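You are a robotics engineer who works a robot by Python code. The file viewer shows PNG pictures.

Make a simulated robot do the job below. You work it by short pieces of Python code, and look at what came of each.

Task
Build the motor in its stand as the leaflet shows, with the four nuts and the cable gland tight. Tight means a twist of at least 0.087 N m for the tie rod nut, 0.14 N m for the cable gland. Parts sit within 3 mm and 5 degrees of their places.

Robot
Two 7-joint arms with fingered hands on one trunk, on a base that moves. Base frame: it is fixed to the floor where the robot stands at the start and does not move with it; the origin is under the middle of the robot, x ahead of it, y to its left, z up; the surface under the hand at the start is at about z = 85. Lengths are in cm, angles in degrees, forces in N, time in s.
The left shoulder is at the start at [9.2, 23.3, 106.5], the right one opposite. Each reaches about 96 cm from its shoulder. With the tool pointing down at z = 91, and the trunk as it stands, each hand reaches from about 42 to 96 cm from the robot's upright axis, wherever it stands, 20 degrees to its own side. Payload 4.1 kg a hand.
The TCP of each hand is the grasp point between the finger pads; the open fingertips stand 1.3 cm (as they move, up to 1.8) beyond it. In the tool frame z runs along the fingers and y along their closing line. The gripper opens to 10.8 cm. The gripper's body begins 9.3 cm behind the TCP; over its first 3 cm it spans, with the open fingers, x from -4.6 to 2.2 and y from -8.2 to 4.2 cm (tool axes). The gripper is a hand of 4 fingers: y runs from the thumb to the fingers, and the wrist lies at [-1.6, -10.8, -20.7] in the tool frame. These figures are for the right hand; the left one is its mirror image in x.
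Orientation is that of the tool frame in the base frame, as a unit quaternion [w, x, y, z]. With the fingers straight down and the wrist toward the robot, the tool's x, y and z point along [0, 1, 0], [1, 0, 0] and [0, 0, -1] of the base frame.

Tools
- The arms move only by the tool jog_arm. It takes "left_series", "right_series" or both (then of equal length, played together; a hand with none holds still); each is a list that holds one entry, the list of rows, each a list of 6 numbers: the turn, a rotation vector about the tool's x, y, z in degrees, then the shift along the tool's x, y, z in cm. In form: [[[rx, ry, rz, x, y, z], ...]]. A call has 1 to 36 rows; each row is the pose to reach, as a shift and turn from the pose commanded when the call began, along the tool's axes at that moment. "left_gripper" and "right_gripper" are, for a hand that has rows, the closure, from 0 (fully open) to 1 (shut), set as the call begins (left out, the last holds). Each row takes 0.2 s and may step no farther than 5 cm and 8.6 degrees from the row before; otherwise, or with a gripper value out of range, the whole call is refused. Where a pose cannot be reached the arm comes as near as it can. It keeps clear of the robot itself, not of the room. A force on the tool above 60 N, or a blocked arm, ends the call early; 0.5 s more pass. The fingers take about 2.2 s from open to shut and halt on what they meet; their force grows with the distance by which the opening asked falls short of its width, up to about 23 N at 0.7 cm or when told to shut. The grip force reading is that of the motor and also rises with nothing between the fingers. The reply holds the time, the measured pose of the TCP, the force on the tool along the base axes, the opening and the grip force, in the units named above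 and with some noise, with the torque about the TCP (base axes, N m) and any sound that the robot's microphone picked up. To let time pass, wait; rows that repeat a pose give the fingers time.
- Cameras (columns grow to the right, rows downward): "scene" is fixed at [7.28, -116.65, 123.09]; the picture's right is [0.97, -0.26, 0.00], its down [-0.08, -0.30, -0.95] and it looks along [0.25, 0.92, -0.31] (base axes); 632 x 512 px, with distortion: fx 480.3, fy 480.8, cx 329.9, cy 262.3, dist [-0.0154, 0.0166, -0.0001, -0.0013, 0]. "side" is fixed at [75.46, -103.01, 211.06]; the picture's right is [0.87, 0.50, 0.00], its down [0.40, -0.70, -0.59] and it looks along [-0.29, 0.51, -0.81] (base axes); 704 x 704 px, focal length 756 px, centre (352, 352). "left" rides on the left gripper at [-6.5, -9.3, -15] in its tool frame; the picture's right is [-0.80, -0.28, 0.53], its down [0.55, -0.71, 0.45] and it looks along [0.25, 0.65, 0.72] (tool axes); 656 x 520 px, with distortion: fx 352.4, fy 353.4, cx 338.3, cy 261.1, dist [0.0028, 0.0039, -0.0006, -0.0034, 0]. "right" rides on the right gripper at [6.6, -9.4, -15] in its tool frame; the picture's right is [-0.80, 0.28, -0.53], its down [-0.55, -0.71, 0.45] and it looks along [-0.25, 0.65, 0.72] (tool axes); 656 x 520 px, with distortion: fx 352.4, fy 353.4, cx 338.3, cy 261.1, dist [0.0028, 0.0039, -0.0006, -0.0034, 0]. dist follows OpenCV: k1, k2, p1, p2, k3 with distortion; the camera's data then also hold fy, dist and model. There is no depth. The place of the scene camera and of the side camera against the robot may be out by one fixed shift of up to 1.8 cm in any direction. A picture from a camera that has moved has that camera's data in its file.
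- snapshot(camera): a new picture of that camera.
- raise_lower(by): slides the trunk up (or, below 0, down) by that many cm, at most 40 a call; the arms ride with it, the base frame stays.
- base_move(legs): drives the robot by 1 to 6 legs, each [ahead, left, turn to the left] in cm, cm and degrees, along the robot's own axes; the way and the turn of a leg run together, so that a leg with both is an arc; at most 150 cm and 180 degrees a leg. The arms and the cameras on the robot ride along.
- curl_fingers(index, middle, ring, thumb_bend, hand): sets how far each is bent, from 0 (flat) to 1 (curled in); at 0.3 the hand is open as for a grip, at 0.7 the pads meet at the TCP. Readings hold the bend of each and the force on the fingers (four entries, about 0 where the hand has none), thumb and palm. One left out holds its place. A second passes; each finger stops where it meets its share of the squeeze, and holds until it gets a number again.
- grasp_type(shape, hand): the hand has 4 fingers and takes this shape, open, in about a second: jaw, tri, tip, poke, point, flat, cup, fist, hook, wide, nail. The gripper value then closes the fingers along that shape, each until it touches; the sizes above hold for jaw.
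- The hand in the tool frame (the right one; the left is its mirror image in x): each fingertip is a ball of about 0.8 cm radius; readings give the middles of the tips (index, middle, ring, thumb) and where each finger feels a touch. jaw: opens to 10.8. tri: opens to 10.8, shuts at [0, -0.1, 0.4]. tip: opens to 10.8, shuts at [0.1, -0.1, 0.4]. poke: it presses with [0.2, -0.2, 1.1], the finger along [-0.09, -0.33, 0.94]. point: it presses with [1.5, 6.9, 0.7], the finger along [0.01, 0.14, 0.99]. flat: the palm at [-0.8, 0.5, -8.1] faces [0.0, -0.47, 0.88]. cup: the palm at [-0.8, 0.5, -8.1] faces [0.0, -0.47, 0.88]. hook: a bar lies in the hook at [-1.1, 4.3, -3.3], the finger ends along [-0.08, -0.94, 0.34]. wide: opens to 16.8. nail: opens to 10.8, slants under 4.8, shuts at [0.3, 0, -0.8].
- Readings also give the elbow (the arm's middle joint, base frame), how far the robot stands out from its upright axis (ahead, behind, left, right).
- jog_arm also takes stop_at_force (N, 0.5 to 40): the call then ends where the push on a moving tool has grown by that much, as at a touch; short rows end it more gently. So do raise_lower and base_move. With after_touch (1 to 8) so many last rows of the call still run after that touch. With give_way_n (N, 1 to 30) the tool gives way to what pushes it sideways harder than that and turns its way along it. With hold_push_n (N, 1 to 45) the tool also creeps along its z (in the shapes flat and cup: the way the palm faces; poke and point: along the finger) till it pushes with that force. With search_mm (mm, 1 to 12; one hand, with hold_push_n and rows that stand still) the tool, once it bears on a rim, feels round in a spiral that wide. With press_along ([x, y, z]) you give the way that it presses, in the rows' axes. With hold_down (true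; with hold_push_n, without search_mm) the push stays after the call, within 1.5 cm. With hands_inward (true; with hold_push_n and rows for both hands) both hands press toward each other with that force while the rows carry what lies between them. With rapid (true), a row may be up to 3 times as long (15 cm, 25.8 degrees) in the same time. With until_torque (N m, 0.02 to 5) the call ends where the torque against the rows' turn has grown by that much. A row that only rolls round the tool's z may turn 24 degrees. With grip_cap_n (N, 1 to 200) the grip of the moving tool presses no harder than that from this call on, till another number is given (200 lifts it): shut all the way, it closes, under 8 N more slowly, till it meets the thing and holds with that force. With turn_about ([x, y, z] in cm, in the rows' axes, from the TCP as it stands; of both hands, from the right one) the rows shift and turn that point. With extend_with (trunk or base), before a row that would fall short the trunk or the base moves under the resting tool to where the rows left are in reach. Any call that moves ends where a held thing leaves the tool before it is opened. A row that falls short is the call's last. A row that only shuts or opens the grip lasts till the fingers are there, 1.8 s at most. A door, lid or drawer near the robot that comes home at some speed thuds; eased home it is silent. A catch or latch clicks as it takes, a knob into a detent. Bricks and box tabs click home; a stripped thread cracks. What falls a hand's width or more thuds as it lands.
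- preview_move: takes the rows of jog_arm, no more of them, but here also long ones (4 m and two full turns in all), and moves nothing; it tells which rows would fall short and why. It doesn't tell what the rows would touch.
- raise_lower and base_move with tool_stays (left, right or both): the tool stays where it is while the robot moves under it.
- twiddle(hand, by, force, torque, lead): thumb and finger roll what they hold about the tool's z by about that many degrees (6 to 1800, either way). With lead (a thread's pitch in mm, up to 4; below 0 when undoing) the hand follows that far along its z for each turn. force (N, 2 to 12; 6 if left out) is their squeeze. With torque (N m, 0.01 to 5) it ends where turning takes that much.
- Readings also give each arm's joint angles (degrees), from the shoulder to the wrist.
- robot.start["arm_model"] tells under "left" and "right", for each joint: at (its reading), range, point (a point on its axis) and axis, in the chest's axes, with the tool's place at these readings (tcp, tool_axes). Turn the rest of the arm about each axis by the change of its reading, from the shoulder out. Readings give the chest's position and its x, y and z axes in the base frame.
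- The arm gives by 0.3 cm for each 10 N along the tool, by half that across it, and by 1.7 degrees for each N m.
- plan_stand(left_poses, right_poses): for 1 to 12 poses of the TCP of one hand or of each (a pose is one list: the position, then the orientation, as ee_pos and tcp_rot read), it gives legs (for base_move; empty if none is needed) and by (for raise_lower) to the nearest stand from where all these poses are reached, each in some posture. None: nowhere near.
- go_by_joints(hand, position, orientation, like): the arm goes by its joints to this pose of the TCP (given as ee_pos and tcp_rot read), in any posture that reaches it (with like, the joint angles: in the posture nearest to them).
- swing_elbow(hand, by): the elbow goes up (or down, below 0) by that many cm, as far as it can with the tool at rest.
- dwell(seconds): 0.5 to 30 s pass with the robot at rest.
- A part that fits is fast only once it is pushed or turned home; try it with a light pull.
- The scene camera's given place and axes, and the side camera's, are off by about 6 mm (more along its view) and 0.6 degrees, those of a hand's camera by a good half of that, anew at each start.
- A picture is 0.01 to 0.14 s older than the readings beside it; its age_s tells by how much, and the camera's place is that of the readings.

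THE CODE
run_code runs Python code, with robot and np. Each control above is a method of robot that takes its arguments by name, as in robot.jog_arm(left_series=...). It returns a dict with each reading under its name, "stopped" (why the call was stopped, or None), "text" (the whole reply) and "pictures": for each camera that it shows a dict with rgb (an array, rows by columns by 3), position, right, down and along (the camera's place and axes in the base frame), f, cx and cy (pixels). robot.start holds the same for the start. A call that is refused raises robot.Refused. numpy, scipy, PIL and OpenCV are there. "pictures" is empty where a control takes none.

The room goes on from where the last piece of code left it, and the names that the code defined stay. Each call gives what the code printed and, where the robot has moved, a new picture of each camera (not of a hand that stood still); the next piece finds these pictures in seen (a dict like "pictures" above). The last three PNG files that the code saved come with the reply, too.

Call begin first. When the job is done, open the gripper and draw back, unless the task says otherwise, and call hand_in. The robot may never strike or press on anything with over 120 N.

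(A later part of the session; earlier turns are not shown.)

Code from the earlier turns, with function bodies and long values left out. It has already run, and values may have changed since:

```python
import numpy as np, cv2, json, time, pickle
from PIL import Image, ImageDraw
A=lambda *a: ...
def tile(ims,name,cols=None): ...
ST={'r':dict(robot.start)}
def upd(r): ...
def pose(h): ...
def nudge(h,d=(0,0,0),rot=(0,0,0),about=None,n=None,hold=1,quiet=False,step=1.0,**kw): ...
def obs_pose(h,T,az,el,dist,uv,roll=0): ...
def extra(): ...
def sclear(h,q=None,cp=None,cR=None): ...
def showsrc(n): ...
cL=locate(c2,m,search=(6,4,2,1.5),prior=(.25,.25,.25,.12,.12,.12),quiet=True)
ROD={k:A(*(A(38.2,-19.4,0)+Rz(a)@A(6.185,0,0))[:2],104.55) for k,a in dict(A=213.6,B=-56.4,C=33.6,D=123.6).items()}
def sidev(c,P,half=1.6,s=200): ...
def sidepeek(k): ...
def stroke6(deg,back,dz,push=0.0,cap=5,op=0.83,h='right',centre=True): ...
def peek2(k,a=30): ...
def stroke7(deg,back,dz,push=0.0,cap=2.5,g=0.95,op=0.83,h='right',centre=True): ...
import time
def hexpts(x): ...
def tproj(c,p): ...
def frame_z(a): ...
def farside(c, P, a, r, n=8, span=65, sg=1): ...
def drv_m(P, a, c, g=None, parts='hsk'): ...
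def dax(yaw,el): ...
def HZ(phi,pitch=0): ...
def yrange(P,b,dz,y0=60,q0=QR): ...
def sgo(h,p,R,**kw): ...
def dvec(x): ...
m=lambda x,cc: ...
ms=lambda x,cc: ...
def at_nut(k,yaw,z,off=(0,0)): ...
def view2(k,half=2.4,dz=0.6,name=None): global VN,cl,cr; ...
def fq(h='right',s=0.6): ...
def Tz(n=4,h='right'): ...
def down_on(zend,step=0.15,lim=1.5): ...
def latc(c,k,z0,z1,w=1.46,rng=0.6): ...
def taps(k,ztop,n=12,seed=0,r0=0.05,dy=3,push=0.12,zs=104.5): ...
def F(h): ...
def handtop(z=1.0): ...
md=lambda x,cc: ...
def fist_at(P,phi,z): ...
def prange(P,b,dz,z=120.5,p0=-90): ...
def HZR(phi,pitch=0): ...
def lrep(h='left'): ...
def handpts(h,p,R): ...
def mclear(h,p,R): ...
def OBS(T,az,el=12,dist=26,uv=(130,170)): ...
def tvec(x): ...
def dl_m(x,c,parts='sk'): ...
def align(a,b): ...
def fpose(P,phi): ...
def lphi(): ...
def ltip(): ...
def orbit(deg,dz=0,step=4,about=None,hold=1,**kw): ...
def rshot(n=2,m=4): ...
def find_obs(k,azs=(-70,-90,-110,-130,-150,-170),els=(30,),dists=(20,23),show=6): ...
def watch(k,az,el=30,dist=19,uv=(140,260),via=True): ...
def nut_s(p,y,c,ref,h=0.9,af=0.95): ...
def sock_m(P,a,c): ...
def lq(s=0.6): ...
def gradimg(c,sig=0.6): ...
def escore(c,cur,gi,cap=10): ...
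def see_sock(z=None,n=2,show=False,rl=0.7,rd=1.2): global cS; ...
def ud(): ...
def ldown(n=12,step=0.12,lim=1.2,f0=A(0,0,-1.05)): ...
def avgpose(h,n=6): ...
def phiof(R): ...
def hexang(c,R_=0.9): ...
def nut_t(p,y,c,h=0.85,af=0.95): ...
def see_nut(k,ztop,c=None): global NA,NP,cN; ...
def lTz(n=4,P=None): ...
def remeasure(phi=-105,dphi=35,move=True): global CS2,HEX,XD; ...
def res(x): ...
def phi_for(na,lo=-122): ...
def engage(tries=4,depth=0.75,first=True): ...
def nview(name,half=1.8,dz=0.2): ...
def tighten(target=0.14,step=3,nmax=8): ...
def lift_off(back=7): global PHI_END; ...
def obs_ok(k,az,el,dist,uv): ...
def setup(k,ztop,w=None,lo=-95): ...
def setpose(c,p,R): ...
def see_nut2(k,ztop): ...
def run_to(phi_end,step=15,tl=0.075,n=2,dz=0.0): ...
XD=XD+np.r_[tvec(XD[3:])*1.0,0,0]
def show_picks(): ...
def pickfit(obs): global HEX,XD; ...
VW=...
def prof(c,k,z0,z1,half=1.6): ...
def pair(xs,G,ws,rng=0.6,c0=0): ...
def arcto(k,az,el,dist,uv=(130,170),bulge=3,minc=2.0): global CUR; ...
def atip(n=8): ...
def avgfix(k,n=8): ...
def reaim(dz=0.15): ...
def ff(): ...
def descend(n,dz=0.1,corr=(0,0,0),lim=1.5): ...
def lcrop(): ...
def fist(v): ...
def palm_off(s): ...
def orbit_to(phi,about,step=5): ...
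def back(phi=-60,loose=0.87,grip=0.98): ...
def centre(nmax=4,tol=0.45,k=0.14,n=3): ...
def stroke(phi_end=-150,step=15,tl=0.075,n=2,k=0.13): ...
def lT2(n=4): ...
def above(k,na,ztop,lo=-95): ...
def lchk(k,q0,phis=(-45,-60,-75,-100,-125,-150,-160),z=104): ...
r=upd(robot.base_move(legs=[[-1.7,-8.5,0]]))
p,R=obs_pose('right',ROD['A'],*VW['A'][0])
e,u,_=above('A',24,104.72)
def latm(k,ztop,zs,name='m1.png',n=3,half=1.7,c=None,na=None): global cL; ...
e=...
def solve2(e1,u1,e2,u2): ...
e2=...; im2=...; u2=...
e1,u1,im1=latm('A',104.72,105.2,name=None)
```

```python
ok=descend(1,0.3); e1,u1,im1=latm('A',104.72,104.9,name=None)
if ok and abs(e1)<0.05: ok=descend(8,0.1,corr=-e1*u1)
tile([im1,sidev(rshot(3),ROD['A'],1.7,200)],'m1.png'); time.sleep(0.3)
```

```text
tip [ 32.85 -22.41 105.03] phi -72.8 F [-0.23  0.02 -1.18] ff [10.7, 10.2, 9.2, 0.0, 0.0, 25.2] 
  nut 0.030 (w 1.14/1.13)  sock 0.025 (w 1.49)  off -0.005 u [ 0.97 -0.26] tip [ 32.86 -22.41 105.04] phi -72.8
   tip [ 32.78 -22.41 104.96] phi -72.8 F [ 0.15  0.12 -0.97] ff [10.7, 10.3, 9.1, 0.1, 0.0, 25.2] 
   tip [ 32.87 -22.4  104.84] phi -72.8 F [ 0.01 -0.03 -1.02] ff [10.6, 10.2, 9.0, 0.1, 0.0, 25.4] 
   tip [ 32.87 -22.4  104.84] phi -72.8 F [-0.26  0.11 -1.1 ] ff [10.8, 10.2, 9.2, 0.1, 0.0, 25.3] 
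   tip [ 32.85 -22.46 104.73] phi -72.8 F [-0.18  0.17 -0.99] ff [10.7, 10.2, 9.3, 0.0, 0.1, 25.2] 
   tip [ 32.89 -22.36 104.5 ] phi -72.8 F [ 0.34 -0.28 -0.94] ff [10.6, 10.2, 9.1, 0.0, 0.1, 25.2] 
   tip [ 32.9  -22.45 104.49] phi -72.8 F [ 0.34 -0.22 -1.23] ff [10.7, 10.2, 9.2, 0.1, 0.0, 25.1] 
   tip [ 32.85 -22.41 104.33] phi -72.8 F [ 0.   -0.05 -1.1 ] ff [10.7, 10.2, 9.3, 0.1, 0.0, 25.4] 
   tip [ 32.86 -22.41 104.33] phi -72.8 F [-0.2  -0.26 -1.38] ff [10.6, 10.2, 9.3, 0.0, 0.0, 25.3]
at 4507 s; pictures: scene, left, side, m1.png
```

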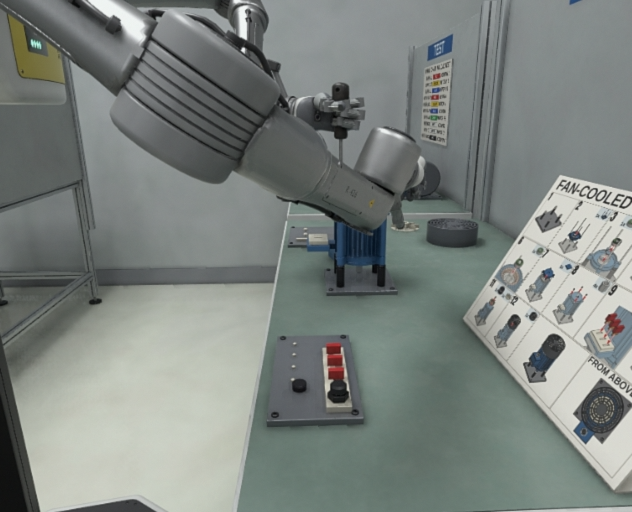

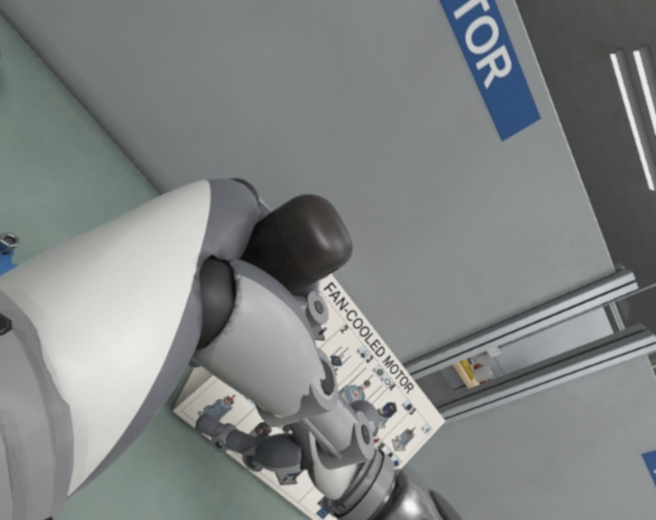

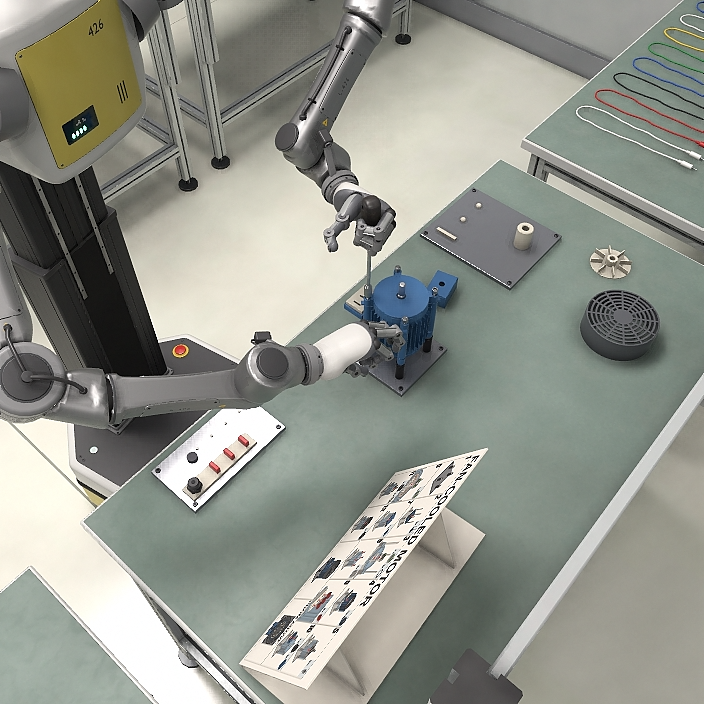

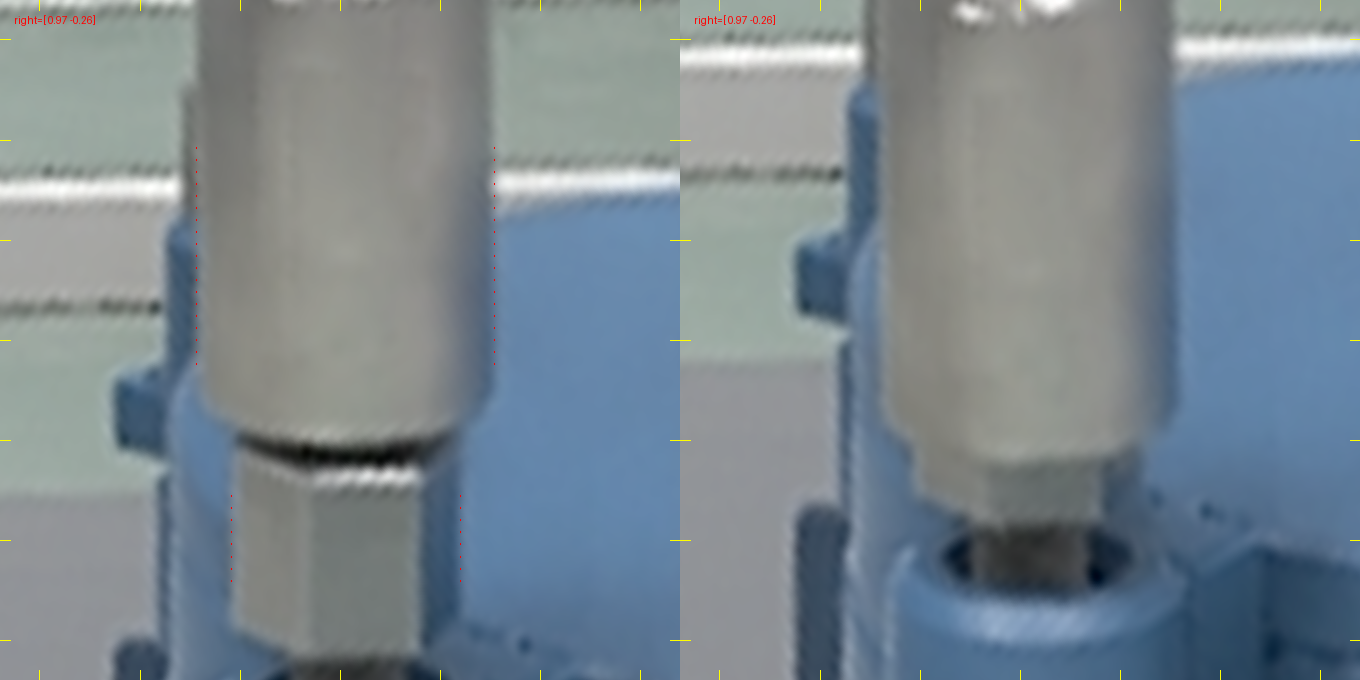

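```python
AX=atip(3); print(AX); descend(2,0.1); AX[2]-=0.2
t=stroke(-150,20); print(t,atip(2)); im1=sidev(rshot(2),ROD['A']+A(0,0,-0.2),1.7,200)
fist(0.94); fist(0.88); lq(); im2=sidev(rshot(2),ROD['A']+A(0,0,-0.2),1.7,200)
tile([im1,im2],'m1.png'); time.sleep(0.3)
```

```text
[ 32.86 -22.41 104.33]
   tip [ 32.88 -22.3  104.23] phi -72.8 F [-0.2  -0.23 -1.13] ff [10.7, 10.3, 9.3, 0.1, 0.0, 25.2] 
   tip [ 32.98 -22.39 104.13] phi -72.8 F [ 0.17  0.15 -1.27] ff [10.7, 10.2, 9.1, 0.0, 0.0, 25.2] 
   phi -92.6 z 104.11  Tz -0.016 Txy [-0.03 -0.04] F [-0.1  0.  -0.3] ff [11.0, 10.2, 9.7, 0.0, 0.0, 25.3] 
   phi -112.7 z 104.06  Tz 0.026 Txy [ 0.   -0.01] F [ 0.2  0.1 -0.3] ff [11.1, 10.1, 9.4, 0.0, 0.1, 25.1] 
   phi -132.6 z 103.99  Tz 0.017 Txy [-0.01  0.01] F [ 0.8 -0.1 -1. ] ff [11.7, 10.0, 9.7, 0.1, 0.0, 25.5] 
   phi -149.9 z 104.13  Tz -0.004 Txy [-0.01  0.01] F [ 0.6  0.  -0.8] ff [11.7, 10.0, 10.1, 0.1, 0.0, 25.4] 
0 [ 33.01 -22.43 104.13]
   tip [ 32.97 -22.41 104.15] phi -149.8 F [-0.26 -0.06 -0.09] ff [0.0, 0.0, 0.1, 0.1, 0.0, 0.1]
at 4527 s; pictures: scene, left, side, m1.png
```

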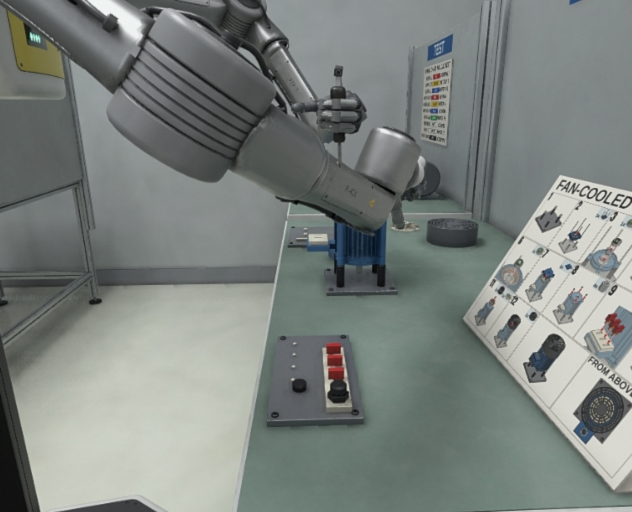

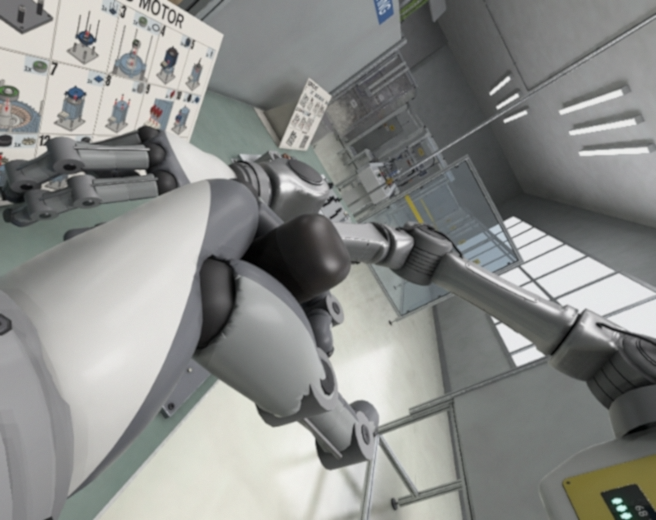

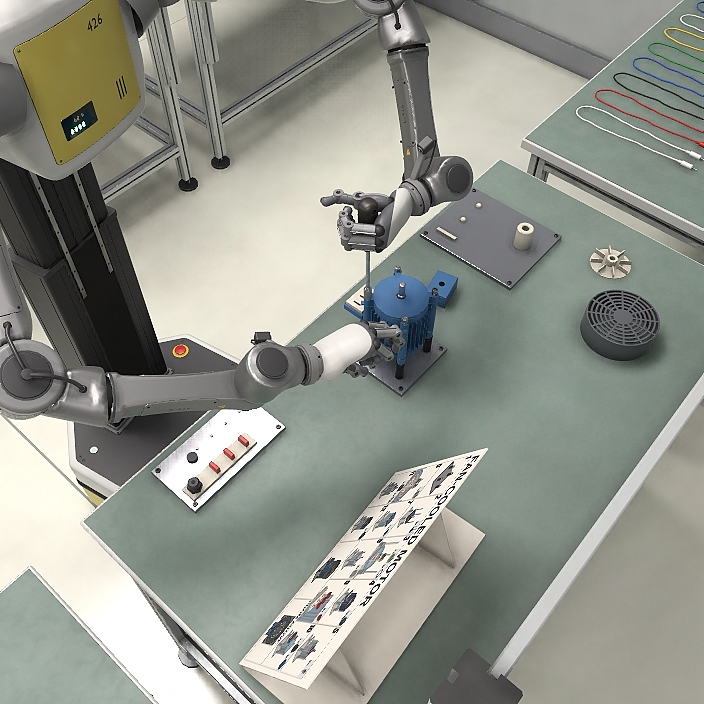

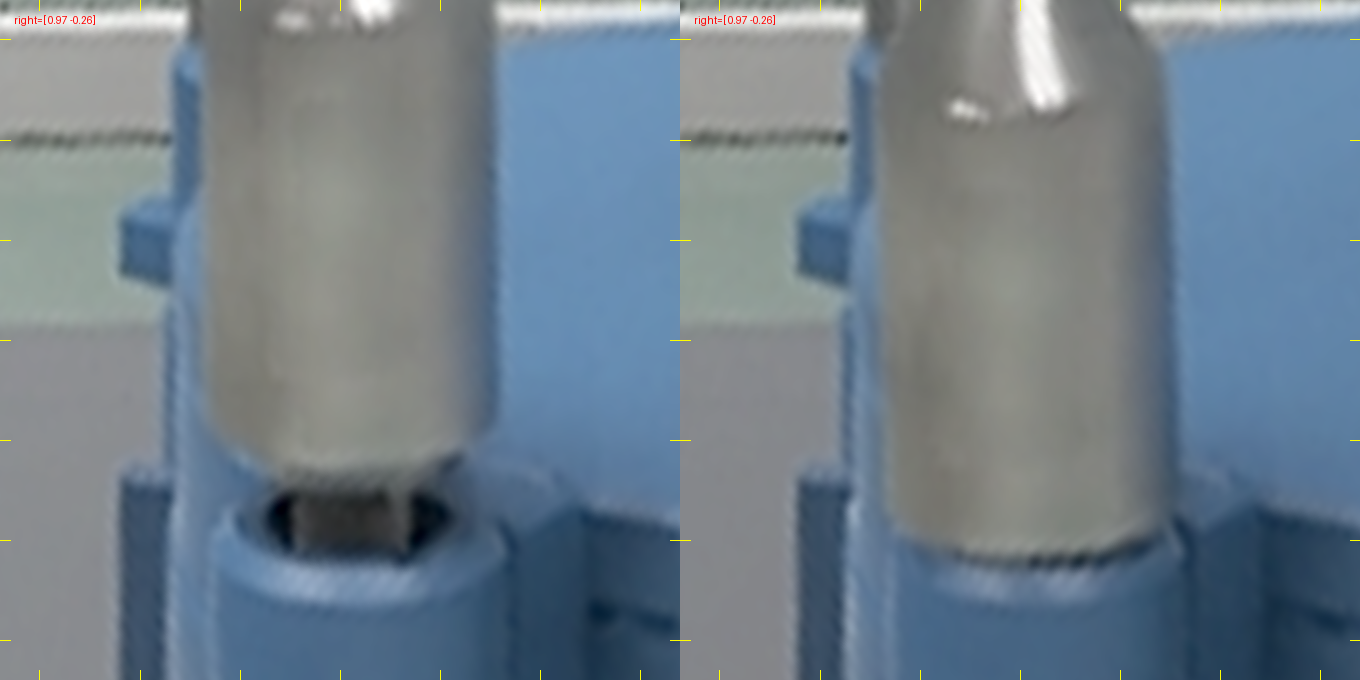

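```python
AX=A(32.93,-22.42,103.7)
def back(phi=-60,loose=0.87,grip=0.97,first=False):
    if not first: fist(0.93); fist(loose)
    palm_off(0.3); orbit_to(phi,AX,step=6)
    t=atip(1); nudge('left',AX-t,n=2,quiet=True)
    for v in (0.94,grip): fist(v)
    return lq(0.5)
nudge('left',(0,0,-0.45),n=2,quiet=True)
ims=[lcrop()]
back(first=True); ims.append(lcrop()); t=stroke(-150,30); print(t)
if t==0:
    back(); ims.append(lcrop()); t=stroke(-150,30); print(t)
tile(ims,'m1.png'); sidev(rshot(2),ROD['A']+A(0,0,-0.2),1.7,200).save('m2.png'); time.sleep(0.3)
```

```text
tip [ 33.02 -22.4  103.75] phi -60.3 F [-0.11  0.59 -0.13] ff [10.9, 9.0, 2.0, 0.0, 0.1, 20.9] 
   phi -90.5 z 103.69  Tz 0.029 Txy [0.05 0.02] F [1.1 0.2 0.4] ff [10.1, 8.9, 8.8, 0.0, 0.0, 19.7] 
   phi -120.2 z 103.63  Tz 0.014 Txy [-0.05  0.08] F [ 1.3 -0.1  0.2] ff [10.5, 8.2, 7.8, 0.0, 0.0, 19.1] 
   phi -120.3 z 103.62  Tz 0.026 Txy [-0.03  0.02] F [ 1.2 -0.1  0.2] ff [10.6, 8.0, 7.8, 0.0, 0.0, 18.9] 
   phi -120.1 z 103.62  Tz 0.000 Txy [-0.07  0.02] F [0.7 0.2 0.1] ff [10.1, 8.2, 7.4, 0.1, 0.0, 19.0] 
   phi -120.1 z 103.66  Tz 0.011 Txy [-0.01 -0.01] F [ 0.5 -0.1 -0.1] ff [9.7, 8.2, 7.2, 0.0, 0.0, 18.9] 
   phi -120.1 z 103.64  Tz 0.020 Txy [ 0.   -0.01] F [ 0.3  0.1 -0.2] ff [9.4, 8.3, 7.1, 0.0, 0.1, 18.9] 
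   phi -150.2 z 103.65  Tz 0.020 Txy [-0.01  0.03] F [ 0.6 -0.6  0.3] ff [10.0, 8.1, 6.8, 0.1, 0.0, 18.4] 
0
   tip [ 33.09 -22.52 103.7 ] phi -59.8 F [-0.32  0.86  0.19] ff [7.5, 7.6, 1.5, 0.1, 0.0, 16.4] 
   phi -89.9 z 103.75  Tz 0.008 Txy [-0.03  0.01] F [ 0.3  0.5 -0.3] ff [7.4, 7.0, 1.2, 0.0, 0.1, 16.0] 
!  stopped in row 9 (left hand): the held thing left the tool; the commanded pose is now the measured one
None
at 4576 s; pictures: scene, left, side, m1.png, m2.png
```

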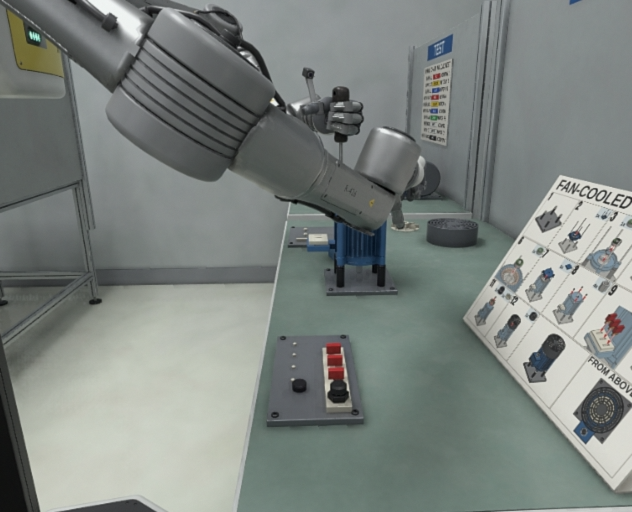

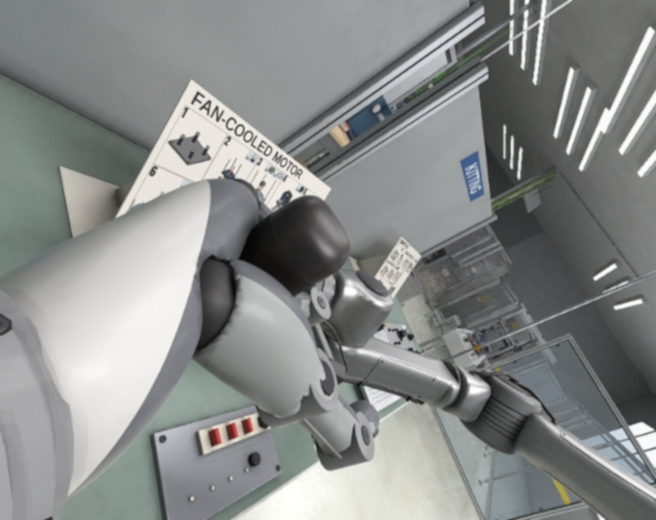

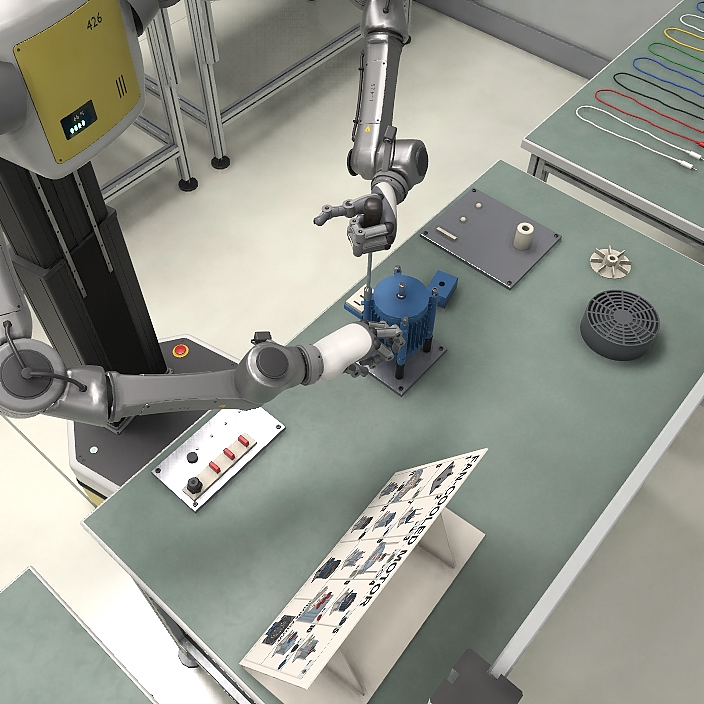

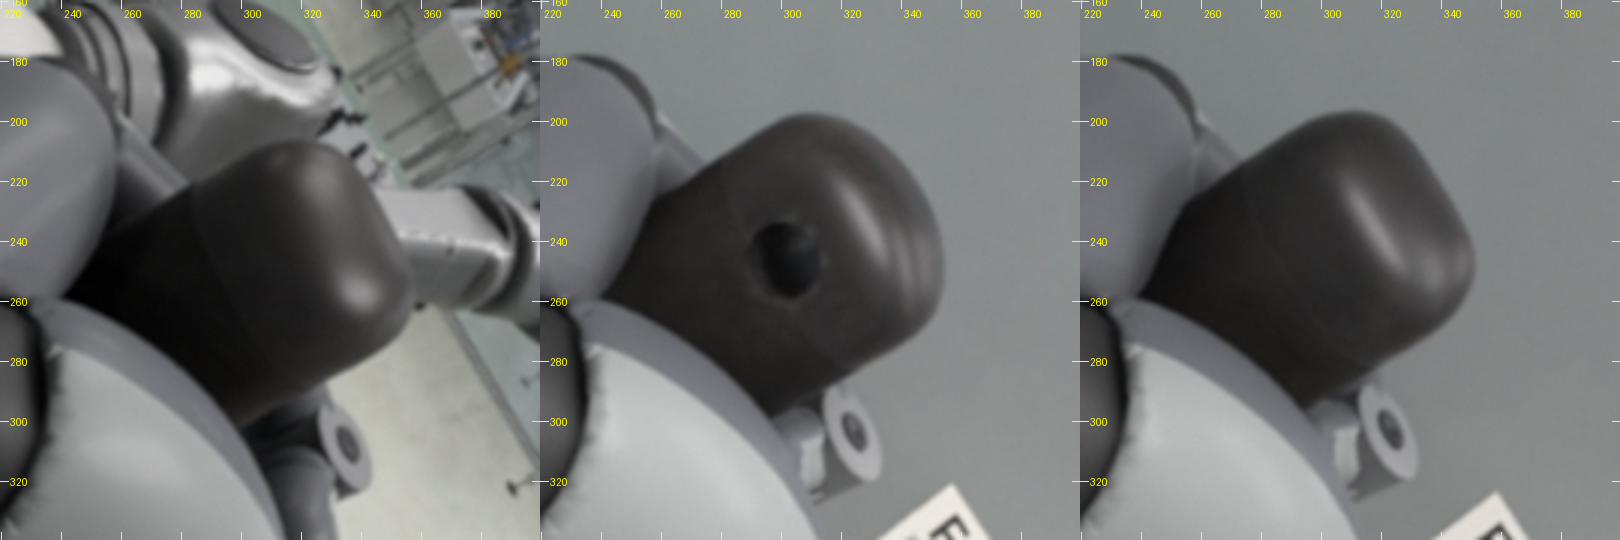

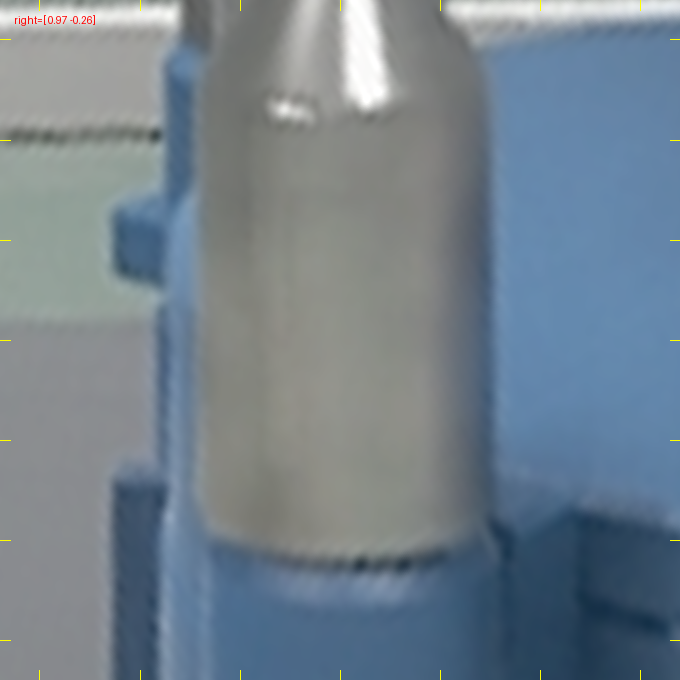

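```python
TURN={'A':77+90+58}
def stroke(phi_end=-150,step=30,tl=0.075,n=2,k=0.13,key=None):
    f=np.zeros(3); p0=lphi(); out=0
    while lphi()-phi_end>1:
        a_=min(step,lphi()-phi_end); d=np.clip(k*f,-.25,.25)*(np.hypot(*f[:2])>0.35); d[2]=np.clip(0.02*(f[2]+0.3),-.05,.05)*(abs(f[2]+0.3)>0.8)
        r=nudge('left',d,(0,0,-a_),about=ltip(),n=max(1,int(np.ceil(a_/5))),hold=1,quiet=True)
        if r['stopped'] and 'left the tool' in r['stopped'] and ff()[5]>6: print('   (flag; still held)')
        elif extra() or r['stopped']: print('!',extra(),r['stopped']); out=None; break
        T,f=lT2(n); t=T[2]
        if np.hypot(*f[:2])>1.5 or t>tl:
            t,f=centre(n=3,tol=0.6)
            if t>tl: out=t; break
        if np.hypot(*f[:2])>2.5 or abs(f[2]+1)>5: out=None; break
    if key: TURN[key]=TURN.get(key,0)+p0-lphi()
    return out
def peek(k,dz=0.7):
    fist(1.0); nudge('left',(0,0,dz),step=0.2,quiet=True); f=lq(); im=sidev(rshot(3),ROD[k]+A(0,0,-0.2),1.7,200); return im
lq(); t=stroke(key='A')
for i in range(2):
    if t!=0: break
    back(); t=stroke(key='A')
print(t,TURN); 
if t==0: peek('A').save('m2.png'); time.sleep(0.3)
```

```text
tip [ 33.24 -22.38 103.63] phi -120.0 F [ 0.05 -0.07  0.47] ff [0.3, 0.1, 0.1, 0.0, 0.0, 0.5] 
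   phi -150.0 tip [ 33.13 -22.44 103.73] Tz 0.005 Txy [ 0.02 -0.  ] F [ 0.  -0.1 -0. ] ff [1.2, 0.1, 0.1, 0.1, 0.1, 1.2] 
   tip [ 33.19 -22.75 103.57] phi -59.9 F [ 0.17 -0.28 -0.38] ff [5.7, 6.4, 8.1, 0.1, 0.0, 18.9] 
   phi -90.1 tip [ 33.01 -22.66 103.75] Tz 0.032 Txy [0.01 0.06] F [ 0.  -0.1 -0.2] ff [5.9, 6.3, 7.5, 0.0, 0.1, 18.4] 
   phi -120.1 tip [ 33.02 -22.81 103.63] Tz -0.009 Txy [-0.07  0.01] F [-0.3  0.3 -0.8] ff [5.2, 5.6, 7.2, 0.0, 0.0, 16.2] 
   phi -149.6 tip [ 33.06 -22.63 103.65] Tz 0.017 Txy [0.02 0.07] F [ 0.   0.2 -1. ] ff [5.0, 5.6, 7.0, 0.0, 0.1, 15.7] 
   tip [ 32.9  -22.39 103.78] phi -60.1 F [-0.66  0.29 -0.24] ff [7.5, 6.1, 6.5, 0.1, 0.0, 17.0] 
   phi -90.2 tip [ 32.94 -22.21 103.68] Tz 0.023 Txy [ 0.01 -0.03] F [ 0.4  0.2 -0. ] ff [7.5, 5.8, 6.3, 0.0, 0.0, 16.3] 
   phi -120.4 tip [ 32.88 -22.47 103.78] Tz -0.012 Txy [-0.05 -0.  ] F [ 1.   0.4 -0.2] ff [8.2, 5.5, 5.7, 0.1, 0.0, 15.8] 
   phi -150.0 tip [ 33.01 -22.58 103.7 ] Tz -0.010 Txy [ 0.02 -0.01] F [ 1.1 -0.3 -0.2] ff [8.1, 5.3, 5.4, 0.1, 0.0, 15.9] 
0 {'A': np.float64(434.6111134169139)}
   tip [ 33.01 -22.61 104.35] phi -150.1 F [ 0.65 -1.6  -1.66] ff [9.7, 8.4, 18.6, 0.0, 0.0, 28.6]
at 4625 s; pictures: scene, left, side, m2.png
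```

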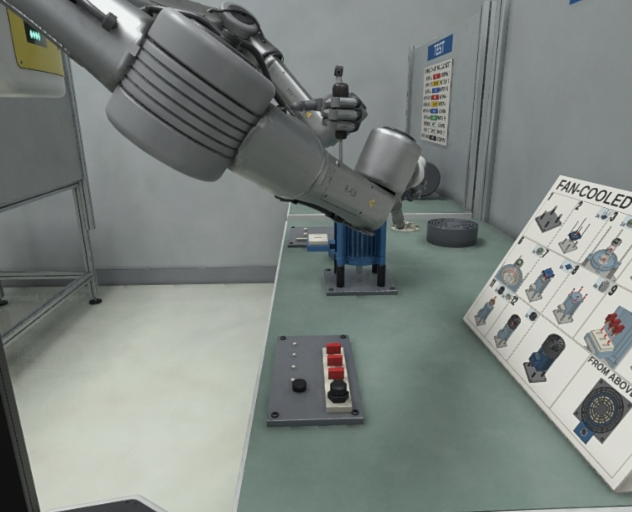

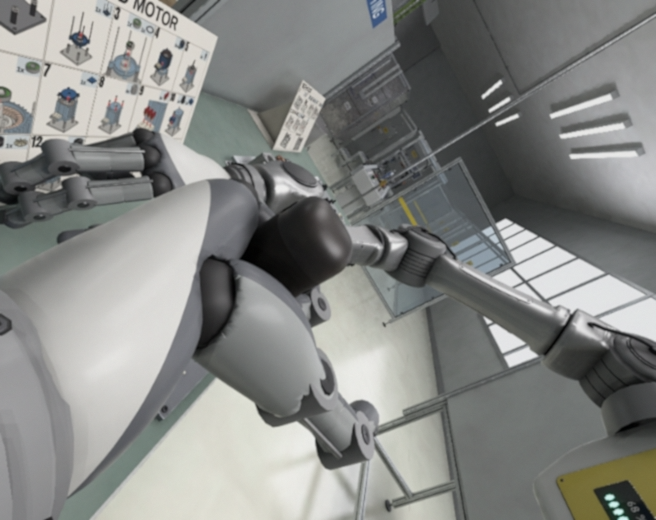

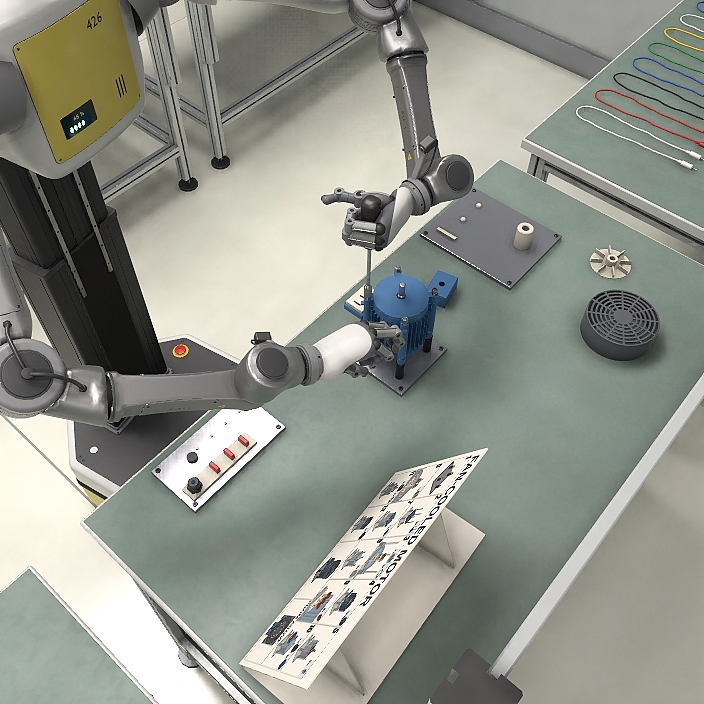

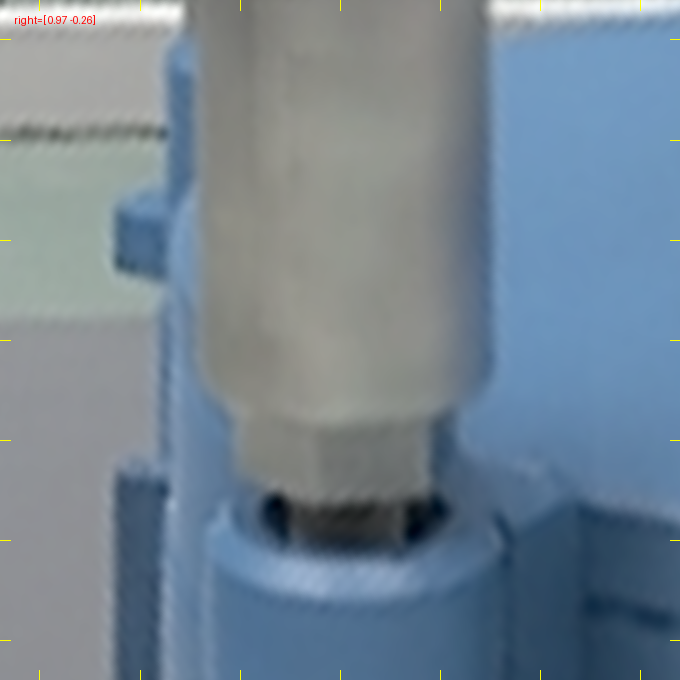

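```python
centre(2); nudge('left',(0,0,-0.6),step=0.2,quiet=True); lq()
def ratchet(key,n,grip=0.98,step=45):
    for i in range(n):
        back(grip=grip); t=stroke(key=key,step=step)
        if t!=0: break
    print(t,TURN,ST['r']['left_joint angles'],ST['r']['chest position']); return t
t=ratchet('A',5)
```

```text
phi -150.1 z 104.34  Tz -0.007 Txy [-0.04  0.04] F [ 0.9 -1.  -1.2] ff [9.8, 8.4, 18.7, 0.0, 0.0, 28.5] 
   phi -149.9 z 104.46  Tz -0.004 Txy [-0.02  0.02] F [ 0.4 -0.8 -0.9] ff [9.4, 8.3, 18.4, 0.1, 0.1, 28.4] 
   tip [ 32.88 -22.83 103.76] phi -150.0 F [ 0.15 -0.54 -0.84] ff [9.1, 8.1, 17.6, 0.0, 0.0, 28.3] 
   tip [ 33.08 -22.48 103.74] phi -59.8 F [ 0.05 -0.05  0.06] ff [7.2, 4.3, 6.6, 0.0, 0.0, 16.0] 
   phi -105.0 tip [ 33.13 -22.42 103.85] Tz 0.032 Txy [0.01 0.06] F [ 0.2 -0.3  2.7] ff [6.7, 3.7, 6.5, 0.1, 0.0, 14.2] 
   phi -150.1 tip [ 33.17 -22.5  103.68] Tz -0.016 Txy [-0.04  0.07] F [0.6 0.2 0. ] ff [7.3, 3.8, 6.8, 0.0, 0.1, 14.5] 
   tip [ 32.98 -22.28 103.69] phi -59.7 F [ 0.13 -0.02 -0.03] ff [7.2, 6.9, 11.0, 0.0, 0.1, 18.3] 
   phi -105.0 tip [ 33.11 -22.28 103.72] Tz 0.015 Txy [-0.01  0.01] F [ 0.7 -0.6  0. ] ff [7.2, 6.6, 11.6, 0.0, 0.0, 17.4] 
   phi -149.9 tip [ 33.15 -22.45 103.88] Tz -0.001 Txy [-0.04  0.04] F [ 0.7 -0.6 -0. ] ff [7.3, 6.2, 10.9, 0.1, 0.0, 16.9] 
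   tip [ 32.88 -22.25 103.73] phi -59.9 F [-0.52 -0.46  0.43] ff [7.8, 4.9, 8.7, 0.1, 0.0, 17.8] 
   phi -105.1 tip [ 32.92 -22.41 103.63] Tz -0.001 Txy [-0.03  0.04] F [ 0.6 -0.1  0. ] ff [7.8, 4.6, 8.9, 0.0, 0.0, 16.5] 
   phi -150.2 tip [ 33.11 -22.46 103.67] Tz 0.017 Txy [-0.01  0.09] F [ 1.8 -0.6  0.2] ff [9.9, 11.4, 6.4, 0.0, 0.0, 25.2] 
   phi -150.2 z 103.67  Tz 0.019 Txy [-0.06  0.13] F [ 2.  -0.3  0.1] ff [10.0, 11.6, 6.5, 0.1, 0.0, 25.3] 
   phi -150.0 z 103.70  Tz 0.027 Txy [0.01 0.05] F [ 1.  -0.4 -0.1] ff [9.3, 11.5, 6.8, 0.0, 0.0, 25.0] 
   phi -150.1 z 103.70  Tz -0.016 Txy [-0.07  0.04] F [0.4 0.1 0.1] ff [9.1, 11.5, 6.9, 0.0, 0.1, 24.8] 
   tip [ 32.96 -22.32 103.72] phi -60.0 F [0.37 0.18 0.31] ff [6.3, 7.0, 10.9, 0.1, 0.0, 13.8] 
   phi -105.0 tip [ 33.03 -22.39 103.73] Tz -0.012 Txy [-0.02 -0.01] F [ 0.6 -0.2  0.1] ff [6.1, 6.6, 12.4, 0.0, 0.1, 11.8] 
   phi -150.1 tip [ 33.06 -22.42 103.65] Tz 0.007 Txy [ 0.01 -0.01] F [ 0.4 -0.7  0.1] ff [6.4, 6.2, 11.5, 0.1, 0.0, 11.3] 
   tip [ 32.81 -22.45 103.73] phi -60.0 F [ 0.1  -0.28  0.31] ff [7.6, 6.7, 10.5, 0.0, 0.1, 16.8] 
   phi -105.1 tip [ 32.89 -22.44 103.82] Tz 0.024 Txy [-0.05  0.06] F [1.3 0.6 0. ] ff [11.2, 8.4, 14.9, 0.1, 0.0, 23.8] 
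   phi -149.7 tip [ 33.07 -22.46 103.71] Tz -0.009 Txy [-0.04  0.11] F [ 1.2 -0.2 -0.1] ff [10.6, 8.0, 14.7, 0.1, 0.0, 23.0] 
0 {'A': np.float64(885.2091789458557)} [73.3, 45.7, -109.3, 75.8, 19.0, 73.5, 140.8] [-27.14, -30.44, 142.94]
at 4731 s; pictures: scene, left, side
```

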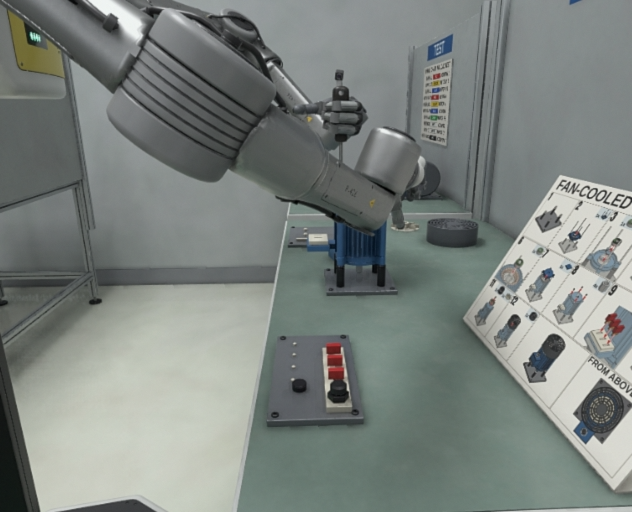

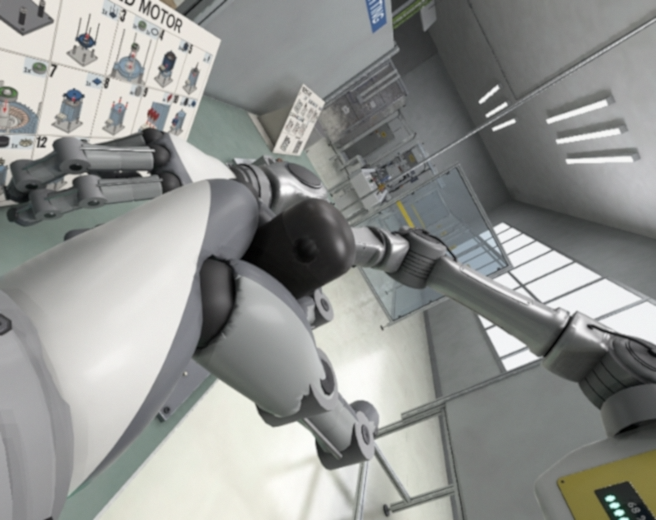

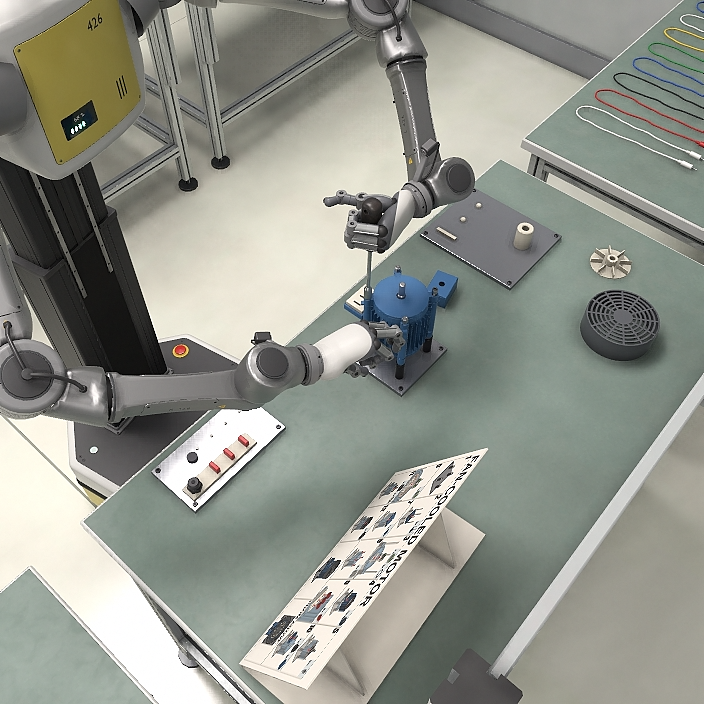

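```python
fist(0.93); fist(0.87); print(ST['r']['left_elbow']); r=upd(robot.swing_elbow(hand='left',by=-4)); print(r['left_joint angles'],r['left_elbow'],ltip().round(2))
back(first=True,grip=0.98); print(ST['r']['left_joint angles']); t=stroke(key='A',step=45)
if t==0: t=ratchet('A',4)
```

```text
[14.71, 11.13, 138.72]
[66.2, 45.6, -96.9, 73.4, 8.6, 72.7, 148.4] [13.33, 11.98, 135.0] [ 33.03 -22.35 103.76]
   tip [ 33.03 -22.36 103.77] phi -60.1 F [ 0.47  0.56 -0.12] ff [10.5, 8.0, 5.7, 0.0, 0.0, 15.4] 
[10.5, 9.2, -30.3, 113.1, -16.7, -31.7, 122.8]
   phi -105.5 tip [ 33.11 -22.51 103.95] Tz -0.028 Txy [-0.14  0.03] F [0.9 0.2 0.1] ff [10.1, 8.4, 7.9, 0.1, 0.1, 16.7] 
   phi -149.9 tip [ 33.23 -22.77 103.84] Tz 0.028 Txy [0.01 0.02] F [ 1.4 -2.   0.1] ff [11.7, 10.1, 11.9, 0.1, 0.0, 17.6] 
   phi -149.9 z 103.83  Tz 0.028 Txy [-0.    0.06] F [ 1.5 -2.   0.2] ff [11.7, 10.2, 11.9, 0.0, 0.1, 17.5] 
   phi -149.8 z 103.65  Tz -0.015 Txy [-0.03 -0.01] F [ 0.5 -1.4 -0. ] ff [11.1, 10.1, 10.0, 0.0, 0.0, 17.9] 
   phi -149.7 z 103.88  Tz -0.018 Txy [-0.08  0.03] F [ 0.4 -1.1  0.2] ff [11.1, 10.1, 9.3, 0.0, 0.0, 18.1] 
   phi -149.6 z 103.75  Tz 0.001 Txy [ 0.02 -0.01] F [ 0.2 -1.1 -0.2] ff [11.1, 10.1, 8.7, 0.0, 0.1, 18.1] 
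   tip [ 32.97 -22.46 103.69] phi -60.1 F [ 0.56 -0.48  0.15] ff [7.9, 6.5, 10.6, 0.0, 0.1, 17.0] 
   phi -105.4 tip [ 32.99 -22.43 103.68] Tz 0.029 Txy [-0.04  0.07] F [ 1.2  0.7 -0.1] ff [11.6, 10.3, 12.5, 0.1, 0.0, 25.6] 
   phi -149.7 tip [ 33.17 -22.5  103.59] Tz 0.014 Txy [0.02 0.04] F [ 1.1 -0.3 -0. ] ff [11.4, 10.0, 12.3, 0.0, 0.1, 25.2] 
   tip [ 33.03 -22.09 103.68] phi -60.1 F [ 0.12  0.19 -0.55] ff [11.9, 8.6, 6.4, 0.0, 0.0, 15.8] 
   phi -105.1 tip [ 33.37 -22.18 103.82] Tz 0.032 Txy [-0.02 -0.  ] F [ 1.5 -0.2 -0.1] ff [12.1, 10.0, 9.1, 0.1, 0.0, 16.6] 
   phi -104.9 z 103.80  Tz -0.012 Txy [-0.01  0.02] F [ 1.5 -0.2 -0.1] ff [12.0, 10.0, 8.9, 0.0, 0.1, 16.7] 
   phi -105.2 z 103.65  Tz -0.005 Txy [ 0.   -0.03] F [ 0.5 -0.3  0. ] ff [11.5, 10.0, 7.1, 0.1, 0.0, 17.1] 
   phi -149.8 tip [ 33.52 -22.51 103.69] Tz 0.028 Txy [0.03 0.02] F [ 1.1 -1.5  1. ] ff [12.6, 9.5, 9.1, 0.0, 0.1, 16.6] 
   phi -149.8 z 103.69  Tz 0.031 Txy [ 0.04 -0.01] F [ 1.2 -1.4  0. ] ff [12.7, 9.5, 9.1, 0.0, 0.1, 16.6] 
   phi -149.7 z 103.65  Tz -0.001 Txy [ 0.02 -0.09] F [ 0.2 -0.8  0. ] ff [11.8, 9.7, 7.5, 0.0, 0.0, 16.7] 
   phi -149.9 z 103.65  Tz 0.029 Txy [0.06 0.01] F [ 0.4 -0.7  0.2] ff [12.1, 9.7, 6.6, 0.0, 0.1, 17.0] 
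   phi -149.9 z 103.65  Tz 0.004 Txy [-0.01  0.01] F [ 0.3 -0.3 -0.1] ff [11.9, 9.6, 6.2, 0.0, 0.0, 17.1] 
   tip [ 32.93 -22.24 103.58] phi -60.1 F [-0.13 -0.48  0.2 ] ff [6.4, 6.2, 11.4, 0.0, 0.0, 12.9] 
   phi -105.2 tip [ 33.05 -22.21 103.52] Tz -0.015 Txy [-0.02 -0.01] F [0.9 0.4 0. ] ff [6.6, 5.9, 13.2, 0.0, 0.0, 11.3] 
   phi -149.9 tip [ 33.15 -22.18 103.62] Tz 0.036 Txy [0.02 0.03] F [ 1.2 -1.  -0.1] ff [7.0, 5.8, 14.2, 0.0, 0.0, 11.3] 
   phi -149.9 z 103.62  Tz 0.020 Txy [0.04 0.07] F [ 1.3 -1.  -0.2] ff [6.9, 5.8, 14.2, 0.0, 0.0, 11.4] 
   phi -149.9 z 103.57  Tz 0.012 Txy [-0.01  0.01] F [ 0.4 -0.3 -0. ] ff [6.3, 5.6, 13.3, 0.0, 0.0, 11.8] 
   tip [ 33.01 -22.26 103.77] phi -60.3 F [ 0.22 -0.15  0.12] ff [6.3, 6.9, 10.1, 0.0, 0.0, 16.1] 
   phi -105.2 tip [ 32.92 -22.45 103.79] Tz 0.054 Txy [0.04 0.05] F [ 1.6  0.1 -0.1] ff [10.1, 8.6, 8.3, 0.0, 0.0, 18.6] 
   phi -105.2 z 103.79  Tz -0.003 Txy [-0.05 -0.01] F [1.1 0.3 0.4] ff [10.0, 8.6, 8.4, 0.1, 0.0, 18.6] 
   phi -105.3 z 103.74  Tz 0.005 Txy [ 0.04 -0.04] F [ 0.6 -0.2  0.2] ff [9.2, 8.5, 7.8, 0.1, 0.1, 18.4] 
   phi -105.2 z 103.74  Tz 0.031 Txy [0.06 0.01] F [ 0.7 -0.2  0.2] ff [8.9, 8.5, 7.8, 0.0, 0.0, 18.1] 
   phi -105.2 z 103.73  Tz 0.008 Txy [0.03 0.02] F [ 0.5 -0.1  0.2] ff [8.6, 8.4, 7.5, 0.0, 0.0, 18.0] 
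   phi -150.2 tip [ 33.21 -22.57 103.68] Tz 0.011 Txy [0.02 0.08] F [ 1.2 -0.7  0.1] ff [8.8, 8.1, 7.6, 0.0, 0.0, 16.6] 
0 {'A': np.float64(1333.773822620334)} [74.9, 44.7, -113.1, 74.9, 22.6, 76.2, 137.9] [-27.26, -30.49, 142.99]
at 4862 s; pictures: scene, left, side
```

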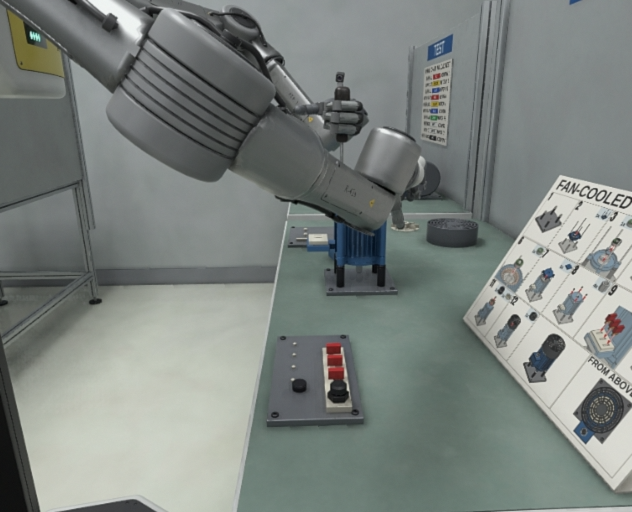

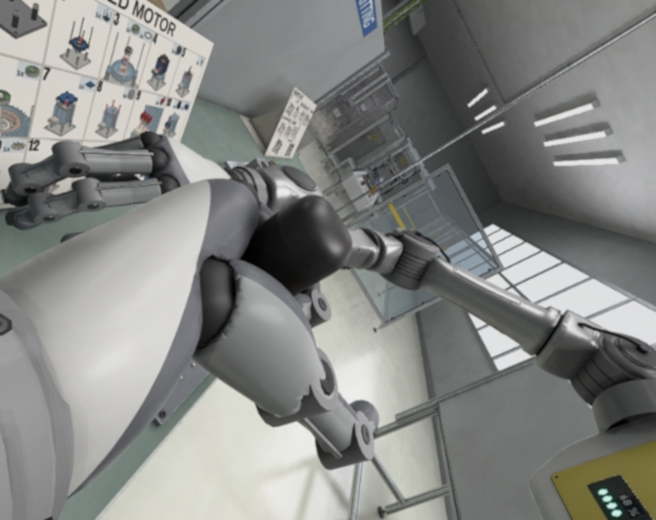

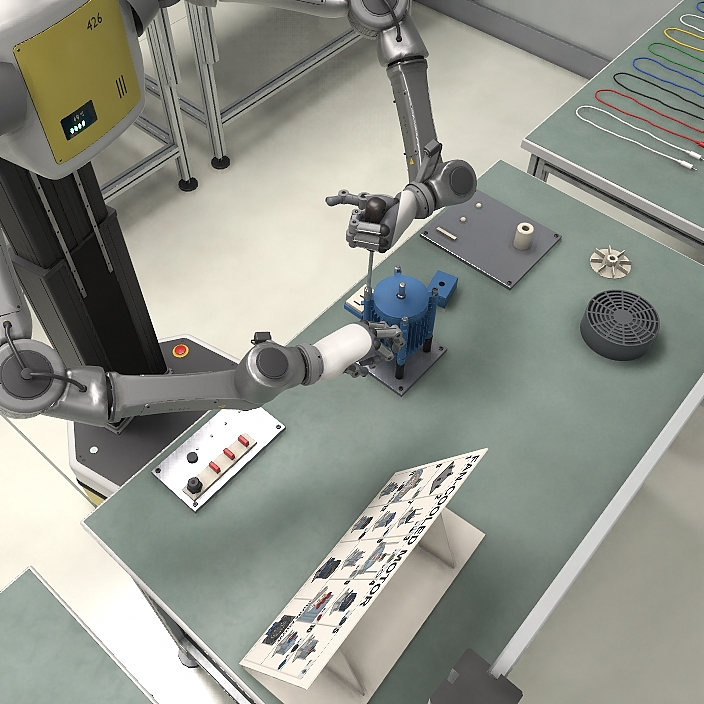

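```python
a=pose('left')[1]@tvec(XD[3:]); print('tilt',np.degrees(a[:2]).round(2))
im=peek('A',0.5); im.save('m2.png'); time.sleep(0.3); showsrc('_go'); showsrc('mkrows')
```

```text
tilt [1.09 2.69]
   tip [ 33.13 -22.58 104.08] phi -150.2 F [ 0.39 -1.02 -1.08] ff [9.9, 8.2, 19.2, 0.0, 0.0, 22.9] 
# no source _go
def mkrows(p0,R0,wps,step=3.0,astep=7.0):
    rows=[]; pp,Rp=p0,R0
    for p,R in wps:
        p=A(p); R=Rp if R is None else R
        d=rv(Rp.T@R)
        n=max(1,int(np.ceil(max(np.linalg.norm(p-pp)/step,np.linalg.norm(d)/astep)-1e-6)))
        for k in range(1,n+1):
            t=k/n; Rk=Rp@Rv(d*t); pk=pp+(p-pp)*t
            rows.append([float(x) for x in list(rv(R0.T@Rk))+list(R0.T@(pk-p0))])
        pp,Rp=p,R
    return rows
at 4865 s; pictures: scene, left, side, m2.png
```

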